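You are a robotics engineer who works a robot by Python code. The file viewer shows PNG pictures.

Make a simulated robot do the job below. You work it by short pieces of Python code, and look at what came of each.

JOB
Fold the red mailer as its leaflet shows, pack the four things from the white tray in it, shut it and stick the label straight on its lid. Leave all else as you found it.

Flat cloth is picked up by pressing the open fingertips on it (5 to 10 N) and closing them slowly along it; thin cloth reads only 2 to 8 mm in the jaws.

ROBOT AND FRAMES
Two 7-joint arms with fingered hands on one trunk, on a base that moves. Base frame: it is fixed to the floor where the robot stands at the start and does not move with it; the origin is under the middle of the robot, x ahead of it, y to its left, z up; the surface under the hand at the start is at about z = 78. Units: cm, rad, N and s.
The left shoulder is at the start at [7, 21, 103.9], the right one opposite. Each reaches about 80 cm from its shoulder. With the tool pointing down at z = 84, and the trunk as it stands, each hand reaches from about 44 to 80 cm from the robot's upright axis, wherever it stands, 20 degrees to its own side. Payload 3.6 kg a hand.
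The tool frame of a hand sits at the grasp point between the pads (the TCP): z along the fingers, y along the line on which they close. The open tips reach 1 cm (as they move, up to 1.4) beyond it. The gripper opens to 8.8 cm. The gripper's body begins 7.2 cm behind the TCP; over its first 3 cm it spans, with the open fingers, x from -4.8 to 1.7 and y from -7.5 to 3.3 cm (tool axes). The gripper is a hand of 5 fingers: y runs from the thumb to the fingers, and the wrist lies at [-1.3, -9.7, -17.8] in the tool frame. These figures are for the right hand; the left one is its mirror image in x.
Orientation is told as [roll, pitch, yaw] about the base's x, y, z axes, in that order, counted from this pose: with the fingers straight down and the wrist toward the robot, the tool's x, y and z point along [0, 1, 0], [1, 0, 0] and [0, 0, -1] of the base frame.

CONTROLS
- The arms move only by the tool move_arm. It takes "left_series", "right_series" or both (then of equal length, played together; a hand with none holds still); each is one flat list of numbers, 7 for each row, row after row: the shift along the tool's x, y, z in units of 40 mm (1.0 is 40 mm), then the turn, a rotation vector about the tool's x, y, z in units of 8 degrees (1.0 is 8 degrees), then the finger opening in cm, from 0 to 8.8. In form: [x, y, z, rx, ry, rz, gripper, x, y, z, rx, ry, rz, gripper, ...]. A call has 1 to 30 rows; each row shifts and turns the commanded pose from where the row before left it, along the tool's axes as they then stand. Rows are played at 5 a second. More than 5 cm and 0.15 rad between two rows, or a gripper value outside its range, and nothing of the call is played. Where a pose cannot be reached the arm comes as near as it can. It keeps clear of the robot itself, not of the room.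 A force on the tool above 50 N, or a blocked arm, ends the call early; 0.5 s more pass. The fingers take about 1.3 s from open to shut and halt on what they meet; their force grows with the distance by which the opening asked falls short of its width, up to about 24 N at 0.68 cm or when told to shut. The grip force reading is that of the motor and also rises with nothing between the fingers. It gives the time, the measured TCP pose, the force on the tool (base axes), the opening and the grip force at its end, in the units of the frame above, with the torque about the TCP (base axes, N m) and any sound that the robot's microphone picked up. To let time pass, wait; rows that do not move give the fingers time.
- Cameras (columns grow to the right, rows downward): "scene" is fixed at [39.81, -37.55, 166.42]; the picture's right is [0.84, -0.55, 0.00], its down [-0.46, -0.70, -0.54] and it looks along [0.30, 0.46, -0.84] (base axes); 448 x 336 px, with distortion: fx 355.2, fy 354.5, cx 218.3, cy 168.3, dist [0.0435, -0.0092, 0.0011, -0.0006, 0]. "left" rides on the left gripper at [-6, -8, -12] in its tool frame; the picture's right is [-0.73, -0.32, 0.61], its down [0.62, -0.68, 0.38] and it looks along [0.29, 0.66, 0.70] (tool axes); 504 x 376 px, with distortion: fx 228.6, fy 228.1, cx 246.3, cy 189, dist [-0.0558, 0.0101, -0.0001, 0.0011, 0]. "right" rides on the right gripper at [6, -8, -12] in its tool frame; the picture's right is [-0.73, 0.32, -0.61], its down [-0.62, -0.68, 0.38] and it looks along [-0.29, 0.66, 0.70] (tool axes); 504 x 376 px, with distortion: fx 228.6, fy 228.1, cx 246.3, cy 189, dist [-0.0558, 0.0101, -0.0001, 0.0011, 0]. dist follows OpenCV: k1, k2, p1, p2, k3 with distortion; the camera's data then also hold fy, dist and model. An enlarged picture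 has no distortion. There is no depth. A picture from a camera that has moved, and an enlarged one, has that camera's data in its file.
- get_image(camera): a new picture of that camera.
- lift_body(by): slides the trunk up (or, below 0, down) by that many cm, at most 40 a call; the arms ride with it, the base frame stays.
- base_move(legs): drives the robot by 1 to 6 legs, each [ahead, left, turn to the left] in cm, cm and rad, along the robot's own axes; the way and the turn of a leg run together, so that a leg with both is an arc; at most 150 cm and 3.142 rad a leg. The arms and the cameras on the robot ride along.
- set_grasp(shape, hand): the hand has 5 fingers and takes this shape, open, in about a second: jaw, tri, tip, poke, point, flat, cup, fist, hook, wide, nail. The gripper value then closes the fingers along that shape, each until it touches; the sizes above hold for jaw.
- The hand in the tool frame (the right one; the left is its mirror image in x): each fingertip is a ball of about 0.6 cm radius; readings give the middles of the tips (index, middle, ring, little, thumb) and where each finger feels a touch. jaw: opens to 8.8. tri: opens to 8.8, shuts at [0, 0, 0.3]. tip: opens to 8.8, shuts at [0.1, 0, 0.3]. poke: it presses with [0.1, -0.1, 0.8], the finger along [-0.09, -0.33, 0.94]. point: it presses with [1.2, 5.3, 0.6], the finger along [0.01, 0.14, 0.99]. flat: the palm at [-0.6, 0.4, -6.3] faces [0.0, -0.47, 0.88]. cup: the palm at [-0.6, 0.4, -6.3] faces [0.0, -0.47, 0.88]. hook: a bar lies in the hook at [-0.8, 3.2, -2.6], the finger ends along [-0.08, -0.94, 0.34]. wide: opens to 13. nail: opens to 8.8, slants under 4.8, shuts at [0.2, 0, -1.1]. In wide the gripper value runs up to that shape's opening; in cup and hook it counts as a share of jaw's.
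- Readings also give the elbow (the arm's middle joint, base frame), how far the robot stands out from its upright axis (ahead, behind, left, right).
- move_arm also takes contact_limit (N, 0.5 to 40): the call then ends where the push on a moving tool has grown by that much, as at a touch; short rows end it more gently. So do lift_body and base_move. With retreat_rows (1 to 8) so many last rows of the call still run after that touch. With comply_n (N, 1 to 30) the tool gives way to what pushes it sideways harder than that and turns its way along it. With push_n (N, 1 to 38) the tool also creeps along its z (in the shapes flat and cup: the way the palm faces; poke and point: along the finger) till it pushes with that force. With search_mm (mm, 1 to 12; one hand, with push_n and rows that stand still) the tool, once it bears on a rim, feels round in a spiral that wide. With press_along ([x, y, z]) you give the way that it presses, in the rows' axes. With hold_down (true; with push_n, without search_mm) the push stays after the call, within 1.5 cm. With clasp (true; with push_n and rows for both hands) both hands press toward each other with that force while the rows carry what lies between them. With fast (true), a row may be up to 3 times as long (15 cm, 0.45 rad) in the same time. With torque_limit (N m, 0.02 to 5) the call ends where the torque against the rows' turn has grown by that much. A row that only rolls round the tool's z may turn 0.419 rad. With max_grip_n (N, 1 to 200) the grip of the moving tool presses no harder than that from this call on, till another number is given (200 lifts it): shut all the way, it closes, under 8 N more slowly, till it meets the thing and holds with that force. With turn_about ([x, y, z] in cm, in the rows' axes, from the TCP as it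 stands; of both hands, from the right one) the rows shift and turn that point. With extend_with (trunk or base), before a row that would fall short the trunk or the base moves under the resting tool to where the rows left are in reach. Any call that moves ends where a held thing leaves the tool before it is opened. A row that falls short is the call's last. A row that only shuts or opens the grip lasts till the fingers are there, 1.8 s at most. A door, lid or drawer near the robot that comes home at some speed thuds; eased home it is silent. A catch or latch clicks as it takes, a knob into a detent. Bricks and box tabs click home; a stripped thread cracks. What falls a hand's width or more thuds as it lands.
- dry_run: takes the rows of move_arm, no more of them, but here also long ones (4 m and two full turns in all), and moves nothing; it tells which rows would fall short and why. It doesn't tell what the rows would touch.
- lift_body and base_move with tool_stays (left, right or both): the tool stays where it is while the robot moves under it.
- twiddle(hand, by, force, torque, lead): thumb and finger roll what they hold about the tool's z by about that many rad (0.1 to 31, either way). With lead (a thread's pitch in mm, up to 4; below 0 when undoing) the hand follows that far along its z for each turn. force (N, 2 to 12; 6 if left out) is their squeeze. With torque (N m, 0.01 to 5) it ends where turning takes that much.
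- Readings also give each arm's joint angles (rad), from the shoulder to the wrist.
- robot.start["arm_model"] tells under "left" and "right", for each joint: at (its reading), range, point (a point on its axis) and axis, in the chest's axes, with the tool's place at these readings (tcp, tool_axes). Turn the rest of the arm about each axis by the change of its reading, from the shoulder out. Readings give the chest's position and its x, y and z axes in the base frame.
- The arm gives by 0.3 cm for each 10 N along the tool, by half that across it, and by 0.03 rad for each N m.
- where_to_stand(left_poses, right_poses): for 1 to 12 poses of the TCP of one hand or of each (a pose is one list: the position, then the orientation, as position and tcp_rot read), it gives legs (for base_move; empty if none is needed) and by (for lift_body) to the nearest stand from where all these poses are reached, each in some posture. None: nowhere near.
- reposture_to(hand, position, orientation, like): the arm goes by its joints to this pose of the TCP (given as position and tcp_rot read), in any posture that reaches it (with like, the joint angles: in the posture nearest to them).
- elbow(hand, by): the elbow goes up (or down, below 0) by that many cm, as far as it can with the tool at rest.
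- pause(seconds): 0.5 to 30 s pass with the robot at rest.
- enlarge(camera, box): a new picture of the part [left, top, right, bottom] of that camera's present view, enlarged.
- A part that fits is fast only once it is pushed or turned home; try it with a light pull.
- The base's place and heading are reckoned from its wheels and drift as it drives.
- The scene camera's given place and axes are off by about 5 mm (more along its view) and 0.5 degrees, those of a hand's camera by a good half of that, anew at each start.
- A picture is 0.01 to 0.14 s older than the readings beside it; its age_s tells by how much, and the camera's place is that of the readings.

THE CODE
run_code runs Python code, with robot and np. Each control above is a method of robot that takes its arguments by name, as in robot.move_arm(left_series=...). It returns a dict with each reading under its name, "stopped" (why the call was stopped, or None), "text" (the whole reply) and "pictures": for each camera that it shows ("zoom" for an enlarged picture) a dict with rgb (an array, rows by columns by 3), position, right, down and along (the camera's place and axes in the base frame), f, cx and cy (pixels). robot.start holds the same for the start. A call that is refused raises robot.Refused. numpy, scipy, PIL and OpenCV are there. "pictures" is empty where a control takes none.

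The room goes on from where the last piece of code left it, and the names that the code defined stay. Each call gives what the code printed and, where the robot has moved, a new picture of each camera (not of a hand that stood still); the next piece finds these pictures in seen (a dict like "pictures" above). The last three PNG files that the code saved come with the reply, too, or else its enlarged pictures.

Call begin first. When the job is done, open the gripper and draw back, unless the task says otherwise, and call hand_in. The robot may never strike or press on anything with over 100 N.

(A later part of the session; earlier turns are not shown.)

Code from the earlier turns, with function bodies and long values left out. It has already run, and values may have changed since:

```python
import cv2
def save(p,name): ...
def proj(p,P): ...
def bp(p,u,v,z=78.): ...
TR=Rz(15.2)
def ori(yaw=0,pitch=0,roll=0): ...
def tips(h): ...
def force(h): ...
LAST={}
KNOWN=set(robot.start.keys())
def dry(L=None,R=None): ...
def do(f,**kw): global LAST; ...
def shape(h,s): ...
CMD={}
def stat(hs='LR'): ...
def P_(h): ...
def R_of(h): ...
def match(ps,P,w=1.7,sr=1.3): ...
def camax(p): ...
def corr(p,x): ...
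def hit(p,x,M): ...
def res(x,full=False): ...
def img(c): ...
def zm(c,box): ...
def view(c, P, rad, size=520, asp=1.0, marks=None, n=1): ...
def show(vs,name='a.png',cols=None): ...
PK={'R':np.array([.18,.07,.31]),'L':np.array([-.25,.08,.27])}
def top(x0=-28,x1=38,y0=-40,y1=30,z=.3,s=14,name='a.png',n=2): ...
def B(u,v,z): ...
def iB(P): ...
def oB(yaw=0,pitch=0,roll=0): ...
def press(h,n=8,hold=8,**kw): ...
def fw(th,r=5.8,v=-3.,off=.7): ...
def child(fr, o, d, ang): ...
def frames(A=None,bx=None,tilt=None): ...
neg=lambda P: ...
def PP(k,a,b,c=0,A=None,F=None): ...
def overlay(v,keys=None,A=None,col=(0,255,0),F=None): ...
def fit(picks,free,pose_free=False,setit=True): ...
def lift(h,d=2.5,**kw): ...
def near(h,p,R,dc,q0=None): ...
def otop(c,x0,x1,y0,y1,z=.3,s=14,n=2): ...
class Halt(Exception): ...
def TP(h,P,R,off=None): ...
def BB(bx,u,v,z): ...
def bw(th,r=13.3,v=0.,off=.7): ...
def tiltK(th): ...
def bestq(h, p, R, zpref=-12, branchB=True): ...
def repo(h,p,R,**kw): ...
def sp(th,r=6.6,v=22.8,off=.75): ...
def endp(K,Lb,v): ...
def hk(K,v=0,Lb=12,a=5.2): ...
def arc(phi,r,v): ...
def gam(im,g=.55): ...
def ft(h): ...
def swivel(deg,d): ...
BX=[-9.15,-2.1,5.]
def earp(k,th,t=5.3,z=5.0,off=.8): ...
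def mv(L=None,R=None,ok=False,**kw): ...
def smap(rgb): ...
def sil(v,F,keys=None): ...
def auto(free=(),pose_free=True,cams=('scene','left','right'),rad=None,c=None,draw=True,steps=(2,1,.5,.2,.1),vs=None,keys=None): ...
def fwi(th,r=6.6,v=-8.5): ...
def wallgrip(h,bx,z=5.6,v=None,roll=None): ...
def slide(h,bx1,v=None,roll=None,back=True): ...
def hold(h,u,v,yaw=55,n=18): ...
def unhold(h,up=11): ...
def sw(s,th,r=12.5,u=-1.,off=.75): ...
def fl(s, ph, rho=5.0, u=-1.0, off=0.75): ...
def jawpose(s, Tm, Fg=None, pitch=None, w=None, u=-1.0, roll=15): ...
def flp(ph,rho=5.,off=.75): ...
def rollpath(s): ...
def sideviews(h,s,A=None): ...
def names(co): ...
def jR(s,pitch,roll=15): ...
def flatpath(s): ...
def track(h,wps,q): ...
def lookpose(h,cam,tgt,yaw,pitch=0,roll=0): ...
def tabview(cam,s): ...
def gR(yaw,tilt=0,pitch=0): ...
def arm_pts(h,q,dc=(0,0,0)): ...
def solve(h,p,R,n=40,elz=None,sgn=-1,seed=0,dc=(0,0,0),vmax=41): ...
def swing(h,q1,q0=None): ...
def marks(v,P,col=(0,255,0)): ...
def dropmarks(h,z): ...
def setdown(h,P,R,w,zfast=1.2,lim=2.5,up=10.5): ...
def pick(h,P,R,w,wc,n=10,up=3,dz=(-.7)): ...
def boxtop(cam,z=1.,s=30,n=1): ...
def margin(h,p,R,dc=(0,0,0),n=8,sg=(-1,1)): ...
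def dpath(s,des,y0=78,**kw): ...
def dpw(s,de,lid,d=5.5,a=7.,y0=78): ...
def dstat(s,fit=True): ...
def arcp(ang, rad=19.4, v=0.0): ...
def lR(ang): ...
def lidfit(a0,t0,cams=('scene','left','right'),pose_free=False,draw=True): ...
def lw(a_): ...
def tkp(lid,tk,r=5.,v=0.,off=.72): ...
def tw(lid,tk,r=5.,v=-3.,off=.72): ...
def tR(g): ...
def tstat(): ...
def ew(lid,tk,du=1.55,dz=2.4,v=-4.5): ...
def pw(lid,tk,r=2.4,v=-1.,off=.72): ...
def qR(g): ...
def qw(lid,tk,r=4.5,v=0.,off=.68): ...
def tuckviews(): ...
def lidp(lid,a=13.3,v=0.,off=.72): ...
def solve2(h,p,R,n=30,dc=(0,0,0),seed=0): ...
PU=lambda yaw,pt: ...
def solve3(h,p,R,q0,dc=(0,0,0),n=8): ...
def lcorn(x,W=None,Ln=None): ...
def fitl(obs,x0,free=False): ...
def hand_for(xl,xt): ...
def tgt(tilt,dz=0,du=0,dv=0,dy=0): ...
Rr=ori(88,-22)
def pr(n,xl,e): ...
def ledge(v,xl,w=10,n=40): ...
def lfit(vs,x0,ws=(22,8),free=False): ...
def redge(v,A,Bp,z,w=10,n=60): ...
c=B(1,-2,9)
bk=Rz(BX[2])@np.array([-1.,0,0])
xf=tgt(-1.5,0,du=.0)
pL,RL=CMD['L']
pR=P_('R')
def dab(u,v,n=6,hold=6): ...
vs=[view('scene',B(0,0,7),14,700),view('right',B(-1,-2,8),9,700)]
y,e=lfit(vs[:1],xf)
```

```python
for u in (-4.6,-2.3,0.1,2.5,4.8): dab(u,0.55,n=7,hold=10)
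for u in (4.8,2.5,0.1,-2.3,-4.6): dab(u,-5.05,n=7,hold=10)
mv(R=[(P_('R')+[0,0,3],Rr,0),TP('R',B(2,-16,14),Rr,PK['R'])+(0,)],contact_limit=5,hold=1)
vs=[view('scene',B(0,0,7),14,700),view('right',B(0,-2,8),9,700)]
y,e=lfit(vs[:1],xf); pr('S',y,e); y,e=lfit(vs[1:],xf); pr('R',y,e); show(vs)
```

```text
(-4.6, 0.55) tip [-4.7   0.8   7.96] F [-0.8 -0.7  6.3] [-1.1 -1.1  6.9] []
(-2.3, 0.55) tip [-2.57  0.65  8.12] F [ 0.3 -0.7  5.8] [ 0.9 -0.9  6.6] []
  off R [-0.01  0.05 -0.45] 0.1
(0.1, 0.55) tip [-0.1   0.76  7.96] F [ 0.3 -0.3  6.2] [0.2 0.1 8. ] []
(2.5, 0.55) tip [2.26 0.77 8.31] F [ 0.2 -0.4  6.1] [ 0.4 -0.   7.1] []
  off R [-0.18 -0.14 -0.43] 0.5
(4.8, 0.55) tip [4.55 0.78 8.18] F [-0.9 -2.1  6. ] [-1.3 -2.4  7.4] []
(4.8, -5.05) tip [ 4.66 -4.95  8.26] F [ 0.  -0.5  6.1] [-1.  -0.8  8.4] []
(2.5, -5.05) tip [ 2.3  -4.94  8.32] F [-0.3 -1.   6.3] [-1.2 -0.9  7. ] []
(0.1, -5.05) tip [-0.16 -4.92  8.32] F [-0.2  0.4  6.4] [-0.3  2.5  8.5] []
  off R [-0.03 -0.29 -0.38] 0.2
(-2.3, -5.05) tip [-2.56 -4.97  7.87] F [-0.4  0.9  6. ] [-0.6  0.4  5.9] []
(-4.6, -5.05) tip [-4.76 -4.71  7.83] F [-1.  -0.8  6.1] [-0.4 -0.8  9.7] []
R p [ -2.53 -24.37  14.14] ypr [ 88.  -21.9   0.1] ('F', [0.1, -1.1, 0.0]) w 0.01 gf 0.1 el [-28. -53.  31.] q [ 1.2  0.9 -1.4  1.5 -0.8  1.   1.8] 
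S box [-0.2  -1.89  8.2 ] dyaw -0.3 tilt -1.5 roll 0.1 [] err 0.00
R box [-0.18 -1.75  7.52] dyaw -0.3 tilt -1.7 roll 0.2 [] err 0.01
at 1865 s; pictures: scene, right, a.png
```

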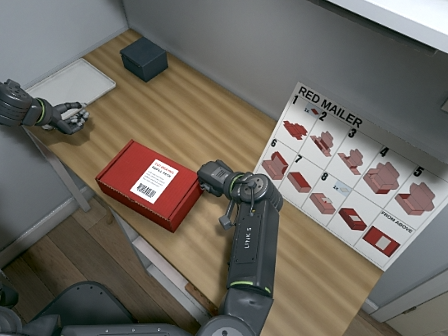

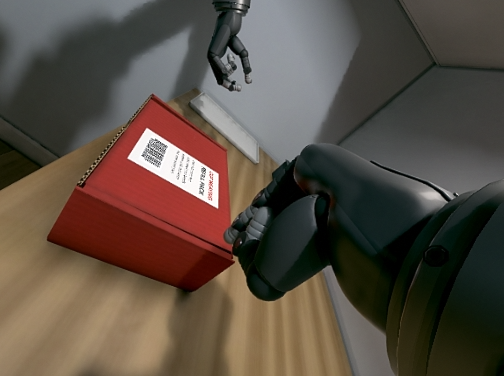

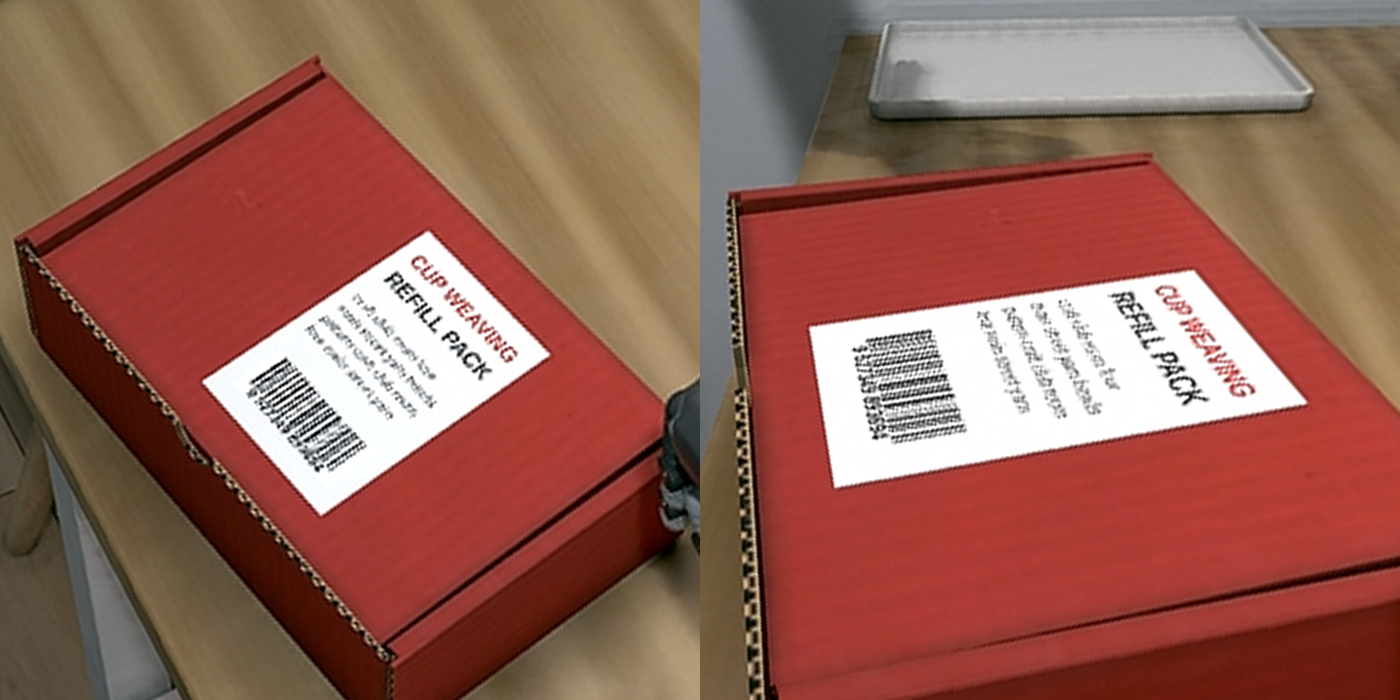

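```python
def relm():
    v=view('scene',B(0,0,7),15,900)
    y,e=lfit([v],xf); C=[iB(bp(v,*proj(v,c_),z=zz)) for c_,zz in zip(lcorn(y),(7.55,7.55,7.85,7.85))]
    E=redge(v,B(7.63,-9,7.85),B(7.63,10.5,7.85),7.85,w=24); k=np.polyfit(E[:,1],E[:,0],1)
    cen=np.mean(C,0); print('label centre',cen.round(2),'yaw %.2f'%(y[3]-BX[2]),'| hinge u %.2f yaw %.2f n %d'%(np.polyval(k,cen[1]),-np.degrees(np.arctan(k[0])),len(E)),'| gap %.2f'%(np.polyval(k,cen[1])-cen[0]))
mv(R=[TP('R',B(0,-20,15),Rr,PK['R'])+(0,)],quiet=True,hold=2); relm()
a=TP('R',B(-.5,-2,9.5),Rr,PK['R'])[0]
mv(R=[(a+[0,0,3.5],Rr,0),(a,Rr,0)],contact_limit=3,quiet=True,hold=1)
mv(R=[(a-[0,0,1.05],Rr,0)],contact_limit=2,step=.4,quiet=True,ok=True)
press('R',2.5,hold=6,ok=True)
for i in range(3):
    mv(R=[(P_('R')-bk*.25,Rr,0)],push_n=2.5,press_along=list(Rr.T@np.array([0,0,-1.])),hold=2,ok=True); print(iB(tips('R')[0]).round(2))
mv(R=[(P_('R')+[0,0,1.5],Rr,0)],step=.7,quiet=True)
mv(R=[(P_('R')+[0,0,3],Rr,0),TP('R',B(0,-20,15),Rr,PK['R'])+(0,)],contact_limit=5,hold=2,quiet=True); relm()
```

```text
label centre [ 0.   -1.65  7.7 ] yaw -0.27 | hinge u 7.70 yaw -0.02 n 48 | gap 7.70
R p [ -7.76 -11.24   8.29] ypr [ 88.  -21.8   0.1] ('Fm', [-0.4, -0.8, 2.2]) w 0.01 gf 0.0 el [-25. -49.  28.] q [ 1.2  0.7 -1.5  1.7 -1.   0.6  2. ] {'i': [-8.0, -10.4, 7.6]}
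R p [ -7.45 -11.19   8.3 ] ypr [ 88.1 -22.2  -0.3] ('Fm', [-0.7, 0.2, 2.3]) w 0.01 gf 0.1 el [-25. -49.  27.] q [ 1.2  0.7 -1.5  1.7 -1.   0.6  2. ] {'i': [-7.8, -10.6, 7.5]}
[-0.33 -1.77  8.04]
R p [ -7.28 -11.15   8.38] ypr [ 88.1 -21.9   0.2] ('Fm', [-1.2, 0.6, 3.1]) w 0.01 gf 0.1 el [-25. -49.  27.] q [ 1.2  0.7 -1.5  1.6 -1.   0.6  2. ] {'i': [-7.7, -10.5, 7.6]}
[-0.16 -1.77  8.12]
R p [ -6.99 -11.12   8.33] ypr [ 88.2 -22.1  -0.2] ('Fm', [-0.6, 0.1, 2.5]) w 0.01 gf 0.0 el [-25. -49.  27.] q [ 1.2  0.7 -1.5  1.6 -1.   0.6  2. ] {'i': [-7.3, -10.7, 7.5]}
[ 0.13 -1.95  8.07]
label centre [ 0.   -1.65  7.7 ] yaw -0.28 | hinge u 7.71 yaw -0.03 n 45 | gap 7.70
at 1892 s; pictures: scene, right, 2051_zoom.png, 2061_zoom.png
```

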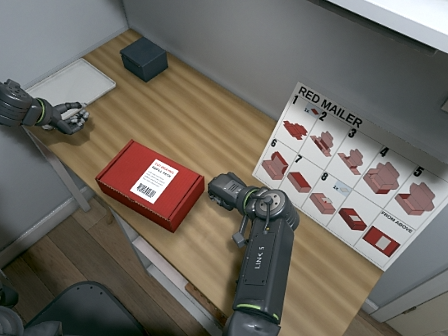

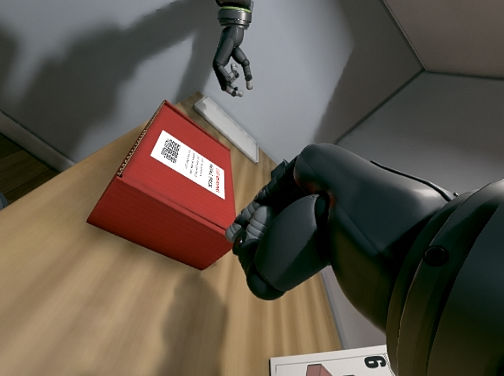

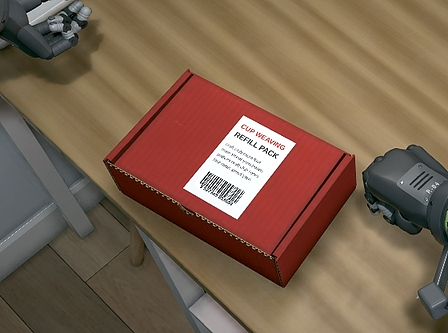

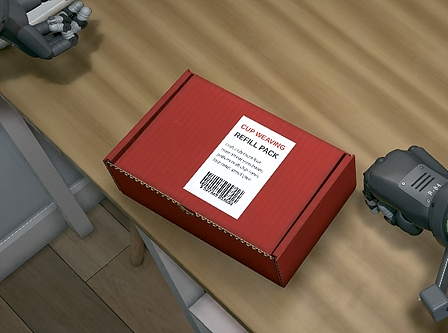

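```python
PA=list(Rr.T@np.array([0,0,-1.]))
def stroke(v,n=6,u0=-5.1,u1=5.0):
    a=TP('R',B(u0,v,9.3),Rr,PK['R'])[0]
    mv(R=[(a+[0,0,1.],Rr,0),(a,Rr,0)],contact_limit=3,step=2,quiet=True,hold=1)
    mv(R=[(a-[0,0,1.05],Rr,0)],contact_limit=3,step=.5,quiet=True,ok=True)
    press('R',n,hold=4,quiet=True,ok=True); t0=iB(tips('R')[0])
    mv(R=[(P_('R')-bk*(u1-t0[0])+[0,0,.27],Rr,0)],push_n=n,press_along=PA,step=.45,hold=3,quiet=True,ok=True)
    print(v,t0.round(2),iB(tips('R')[0]).round(2),force('R').round(1))
    mv(R=[(P_('R')+[0,0,2],Rr,0)],step=.7,quiet=True)
mv(R=[TP('R',B(-3,-5,14),Rr,PK['R'])+(0,)],contact_limit=5,quiet=True)
stroke(-1.4); stroke(-2.7)
mv(R=[(P_('R')+[0,0,3],Rr,0),TP('R',B(0,-20,15),Rr,PK['R'])+(0,)],contact_limit=5,hold=2,quiet=True); relm()
```

```text
-1.4 [-5.26 -1.46  7.88] [ 4.59 -1.79  8.18] [-2.6 -1.4  5.6]
-2.7 [-5.08 -3.12  7.88] [ 5.09 -2.54  8.14] [-3.6 -1.9  5.8]
label centre [ 0.02 -1.65  7.7 ] yaw -0.30 | hinge u 7.72 yaw -0.02 n 38 | gap 7.70
at 1935 s; pictures: scene, 2076_zoom.png
```

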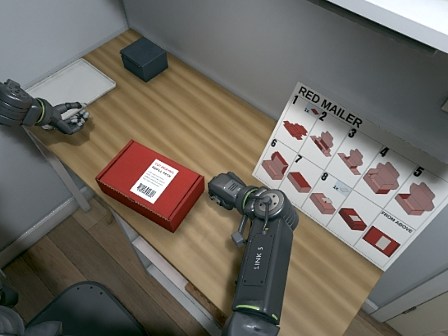

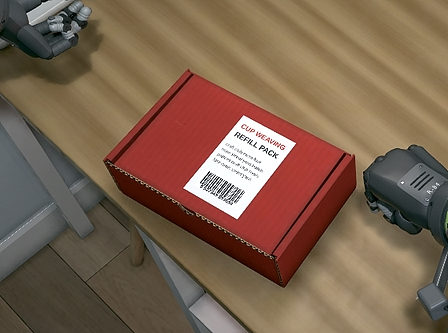

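```python
mv(R=[TP('R',B(-3,-5,14),Rr,PK['R'])+(0,)],contact_limit=5,quiet=True)
for v in (-0.1,1.1,-3.9,-5.1): stroke(v)
mv(R=[(P_('R')+[0,0,3],Rr,0),TP('R',B(0,-20,15),Rr,PK['R'])+(0,)],contact_limit=5,hold=2,quiet=True); relm()
vs=auto(('LID',),c=B(0,0,5),rad=16,cams=('scene','right'),draw=False)
show([view('scene',B(0,0,6),15,700),view('right',B(0,-3,6),12,700)],'a.png')
save(boxtop('scene',z=7.7,s=30),'b.png')
```

```text
-0.1 [-5.   -0.18  7.8 ] [ 4.61 -0.71  8.37] [-1.  -0.5  6.1]
1.1 [-5.03  1.05  8.06] [5.13 1.09 8.2 ] [-2.2 -1.9  6.3]
  off R [-0.12  0.02 -0.47] 0.3
-3.9 [-5.18 -3.71  7.82] [ 5.13 -3.5   8.27] [-3.3  0.5  6.9]
  off R [ 0.15 -0.02 -0.43] 0.1
-5.1 [-5.16 -5.04  7.99] [ 4.85 -5.66  8.3 ] [-2.8  0.1  7.1]
Traceback (most recent call last):
  File "code254", line 3, in <module>
    mv(R=[(P_('R')+[0,0,3],Rr,0),TP('R',B(0,-20,15),Rr,PK['R'])+(0,)],contact_limit=5,hold=2,quiet=True); relm()
                                                                                                          ~~~~^^
  File "code252", line 3, in relm
    y,e=lfit([v],xf); C=[iB(bp(v,*proj(v,c_),z=zz)) for c_,zz in zip(lcorn(y),(7.55,7.55,7.85,7.85))]
        ~~~~^^^^^^^^
  File "code238", line 23, in lfit
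    s=least_squares(f,np.r_[x,[LW,LL]] if free else x,loss='soft_l1',f_scale=.04); x=s.x[:6]
  File "code238", line 22, in f
    return np.concatenate(r)
           ~~~~~~~~~~~~~~^^^
ValueError: need at least one array to concatenate
at 2006 s; pictures: scene, 2101_zoom.png
```

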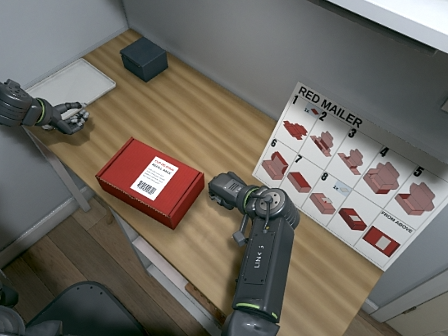

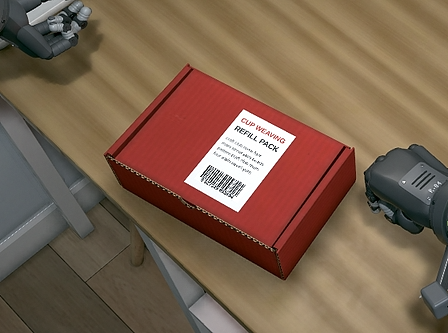

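```python
vs=auto(('LID',),c=B(0,0,5),rad=17,cams=('scene','right'),draw=False)
xf=tgt(-1.5,0,du=-.1,dv=.2); relm()
show([view('scene',B(0,0,6),15,700),view('right',B(0,-3,6),12,700)],'a.png')
save(boxtop('scene',z=7.7,s=30),'b.png')
```

```text
BX [-7.05 -8.72 11.38] {'LID': 101.7}
label centre [ 0.04 -1.43  7.7 ] yaw -0.38 | hinge u 7.74 yaw -0.09 n 41 | gap 7.70
at 2006 s; pictures: a.png, b.png
```

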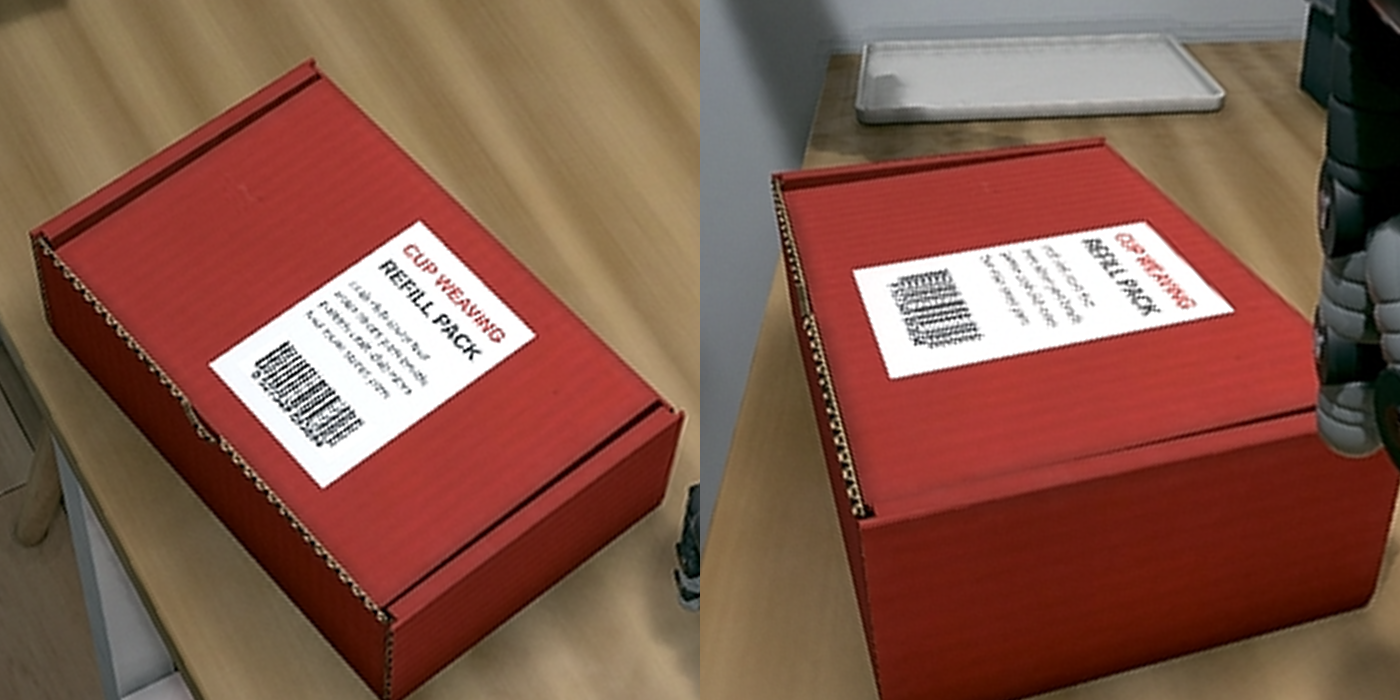

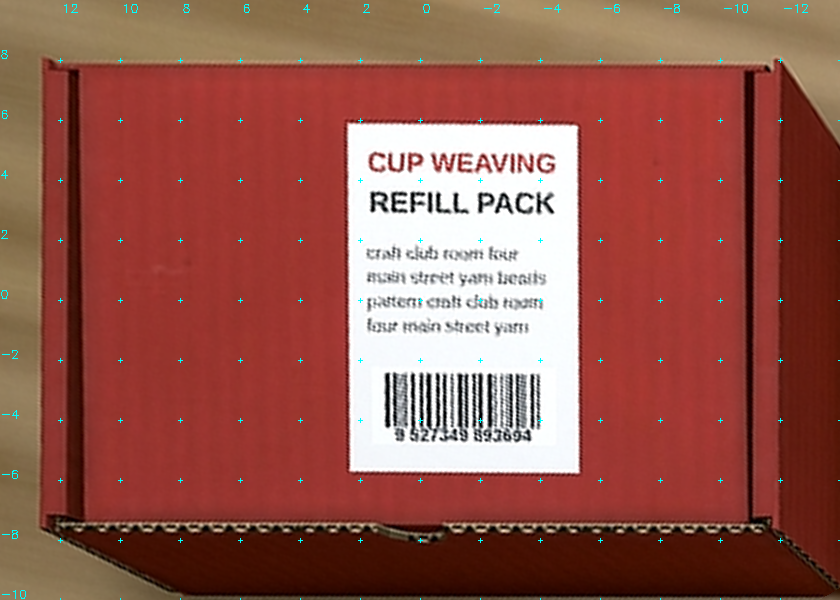

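```python
y,e=lfit([view('right',B(0,-2,8),9,700)],xf); pr('R',y,e)
mv(R=[(P_('R')+[-2,-3,5],Rr,0),(np.array([-16,-38,22.]),ori(50,-28),0)],contact_limit=6)
shape('R','jaw')
wl=[(np.array([-8,20,23.]),PU(0,-85),8.8)]
if 'every row' in dry(L=wl): mv(L=wl,contact_limit=6,hold=5)
else: mv(L=[(P_('L'),R_of('L'),8.8)],hold=6)
do(robot.pause,seconds=10); stat(); relm()
y,e=lfit([view('scene',B(0,0,7),15,900)],xf); pr('S',y,e)
vr=view('right',B(0,0,5),15,700)
show([view('scene',B(0,0,6),15,700),vr],'a.png')
s0=robot.start['pictures']['scene']['rgb']; s1=robot.get_image(camera='scene')['pictures']['scene']['rgb']
save(cv2.resize(np.hstack([s0,s1]),None,fx=2,fy=2,interpolation=cv2.INTER_CUBIC),'b.png')
```

```text
R box [-0.1  -1.62  7.67] dyaw -0.4 tilt -1.8 roll 0.2 [] err 0.01
R p [-15.52 -38.2   21.82] ypr [ 50.6 -28.2  -0.5] ('F', [0.2, -0.1, 0.8]) w 0.01 gf 0.1 el [-53. -61.  40.] q [ 1.1  1.8 -1.3  2.2 -0.5  0.5  1.9] 
  off R [ 0.48 -0.2  -0.18] 0.6
every row is in reach
left fingertips at the last pose, as now bent (base frame): [[43.1, 43.7, 100.0], [43.6, 42.3, 100.0], [39.2, 39.7, 102.1], [39.0, 38.6, 102.3], [43.4, 43.1, 102.3]]
L p [-7.96 20.08 23.1 ] ypr [-178.8   85.3    0.9] ('Fm', [0.1, 0.0, 0.2]) w 8.8 gf 0.1 el [-44.  41.  38.] q [ 2.1  1.4 -2.2  2.5 -2.4  1.1  1.3] 
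L p [-7.96 20.08 23.09] ypr [-179.    85.3    0.9] ('Fm', [0.0, 0.0, 0.0]) w 8.8 gf 0.0 el [-44.  41.  38.] q [ 2.1  1.4 -2.2  2.5 -2.4  1.1  1.3] 
R p [-15.57 -38.05  21.73] ypr [ 50.6 -28.2  -0.5] ('Fm', [0.0, -0.0, -0.0]) w 8.25 gf 0.0 el [-52. -61.  40.] q [ 1.1  1.8 -1.3  2.2 -0.5  0.5  1.9] 
label centre [ 0.04 -1.43  7.7 ] yaw -0.38 | hinge u 7.74 yaw -0.10 n 40 | gap 7.70
S box [-0.18 -1.69  8.23] dyaw -0.4 tilt -1.4 roll 0.1 [] err 0.01
at 2029 s; pictures: scene, right, left, a.png, b.png
```

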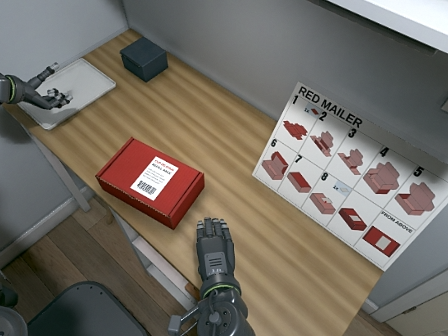

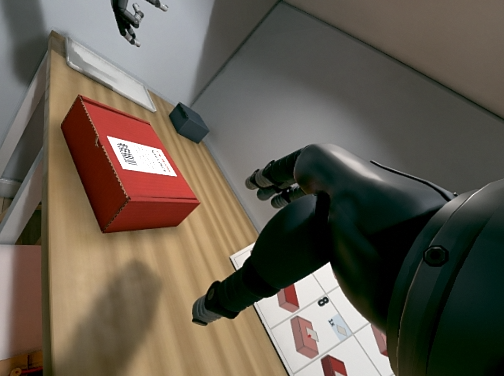

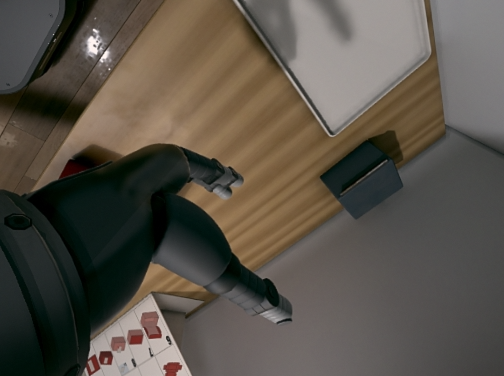

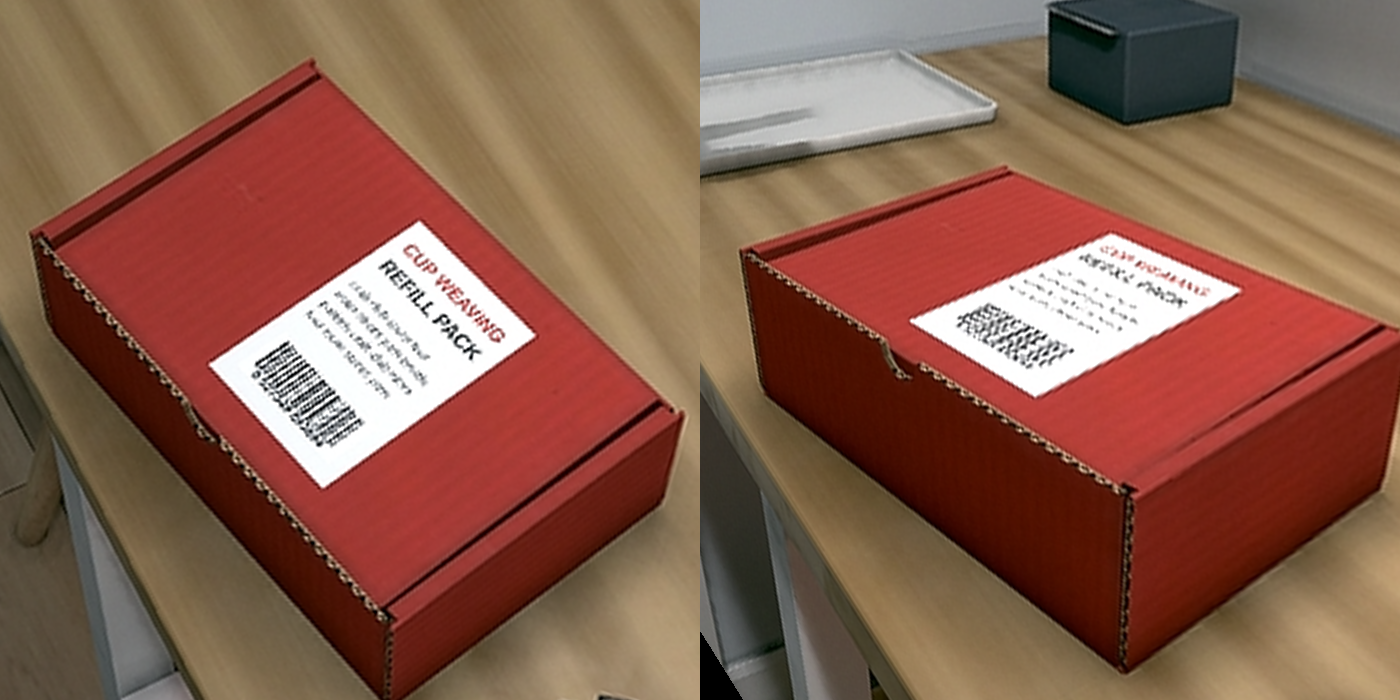

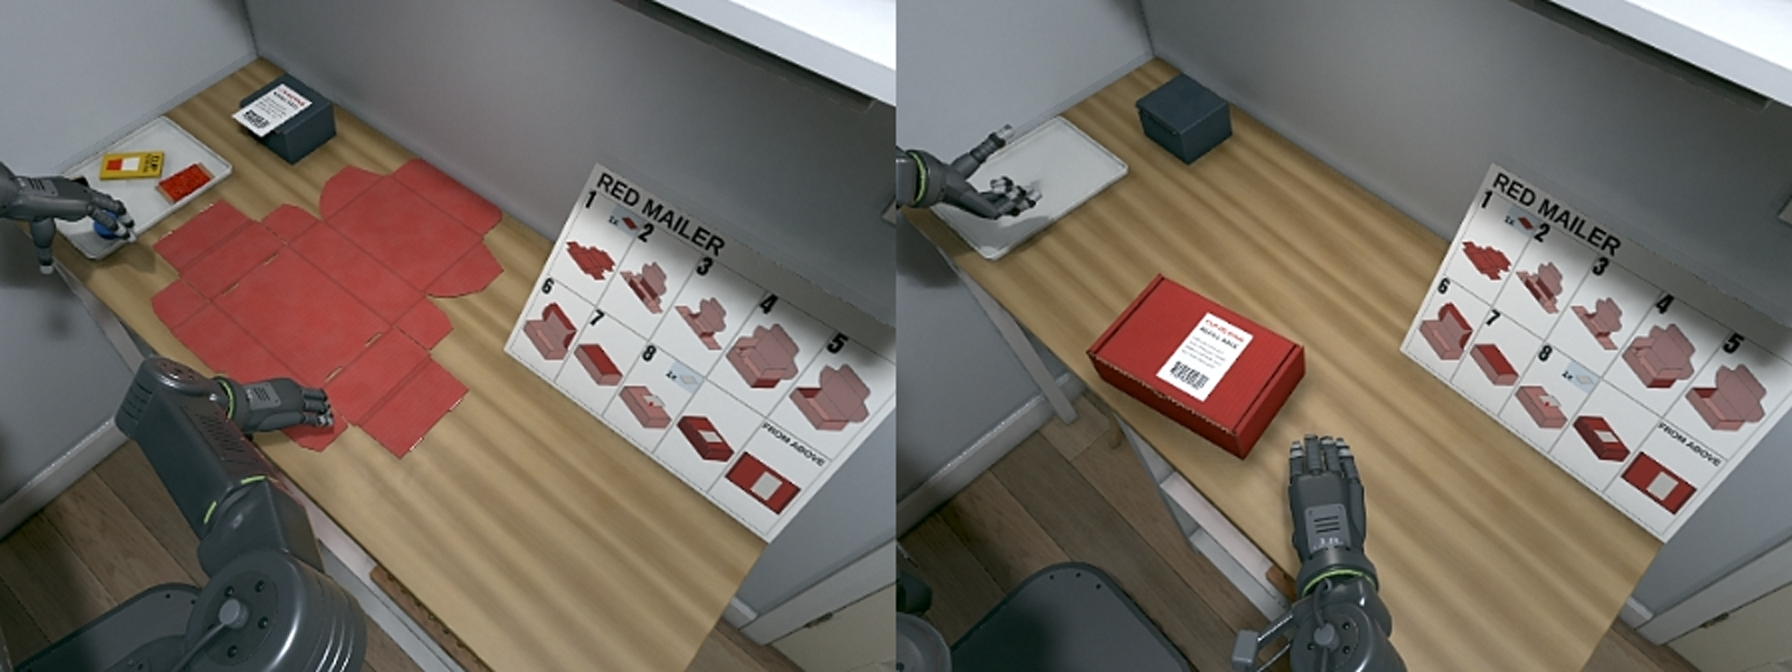

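Request:
hand_in()

```text
Handed in.
```

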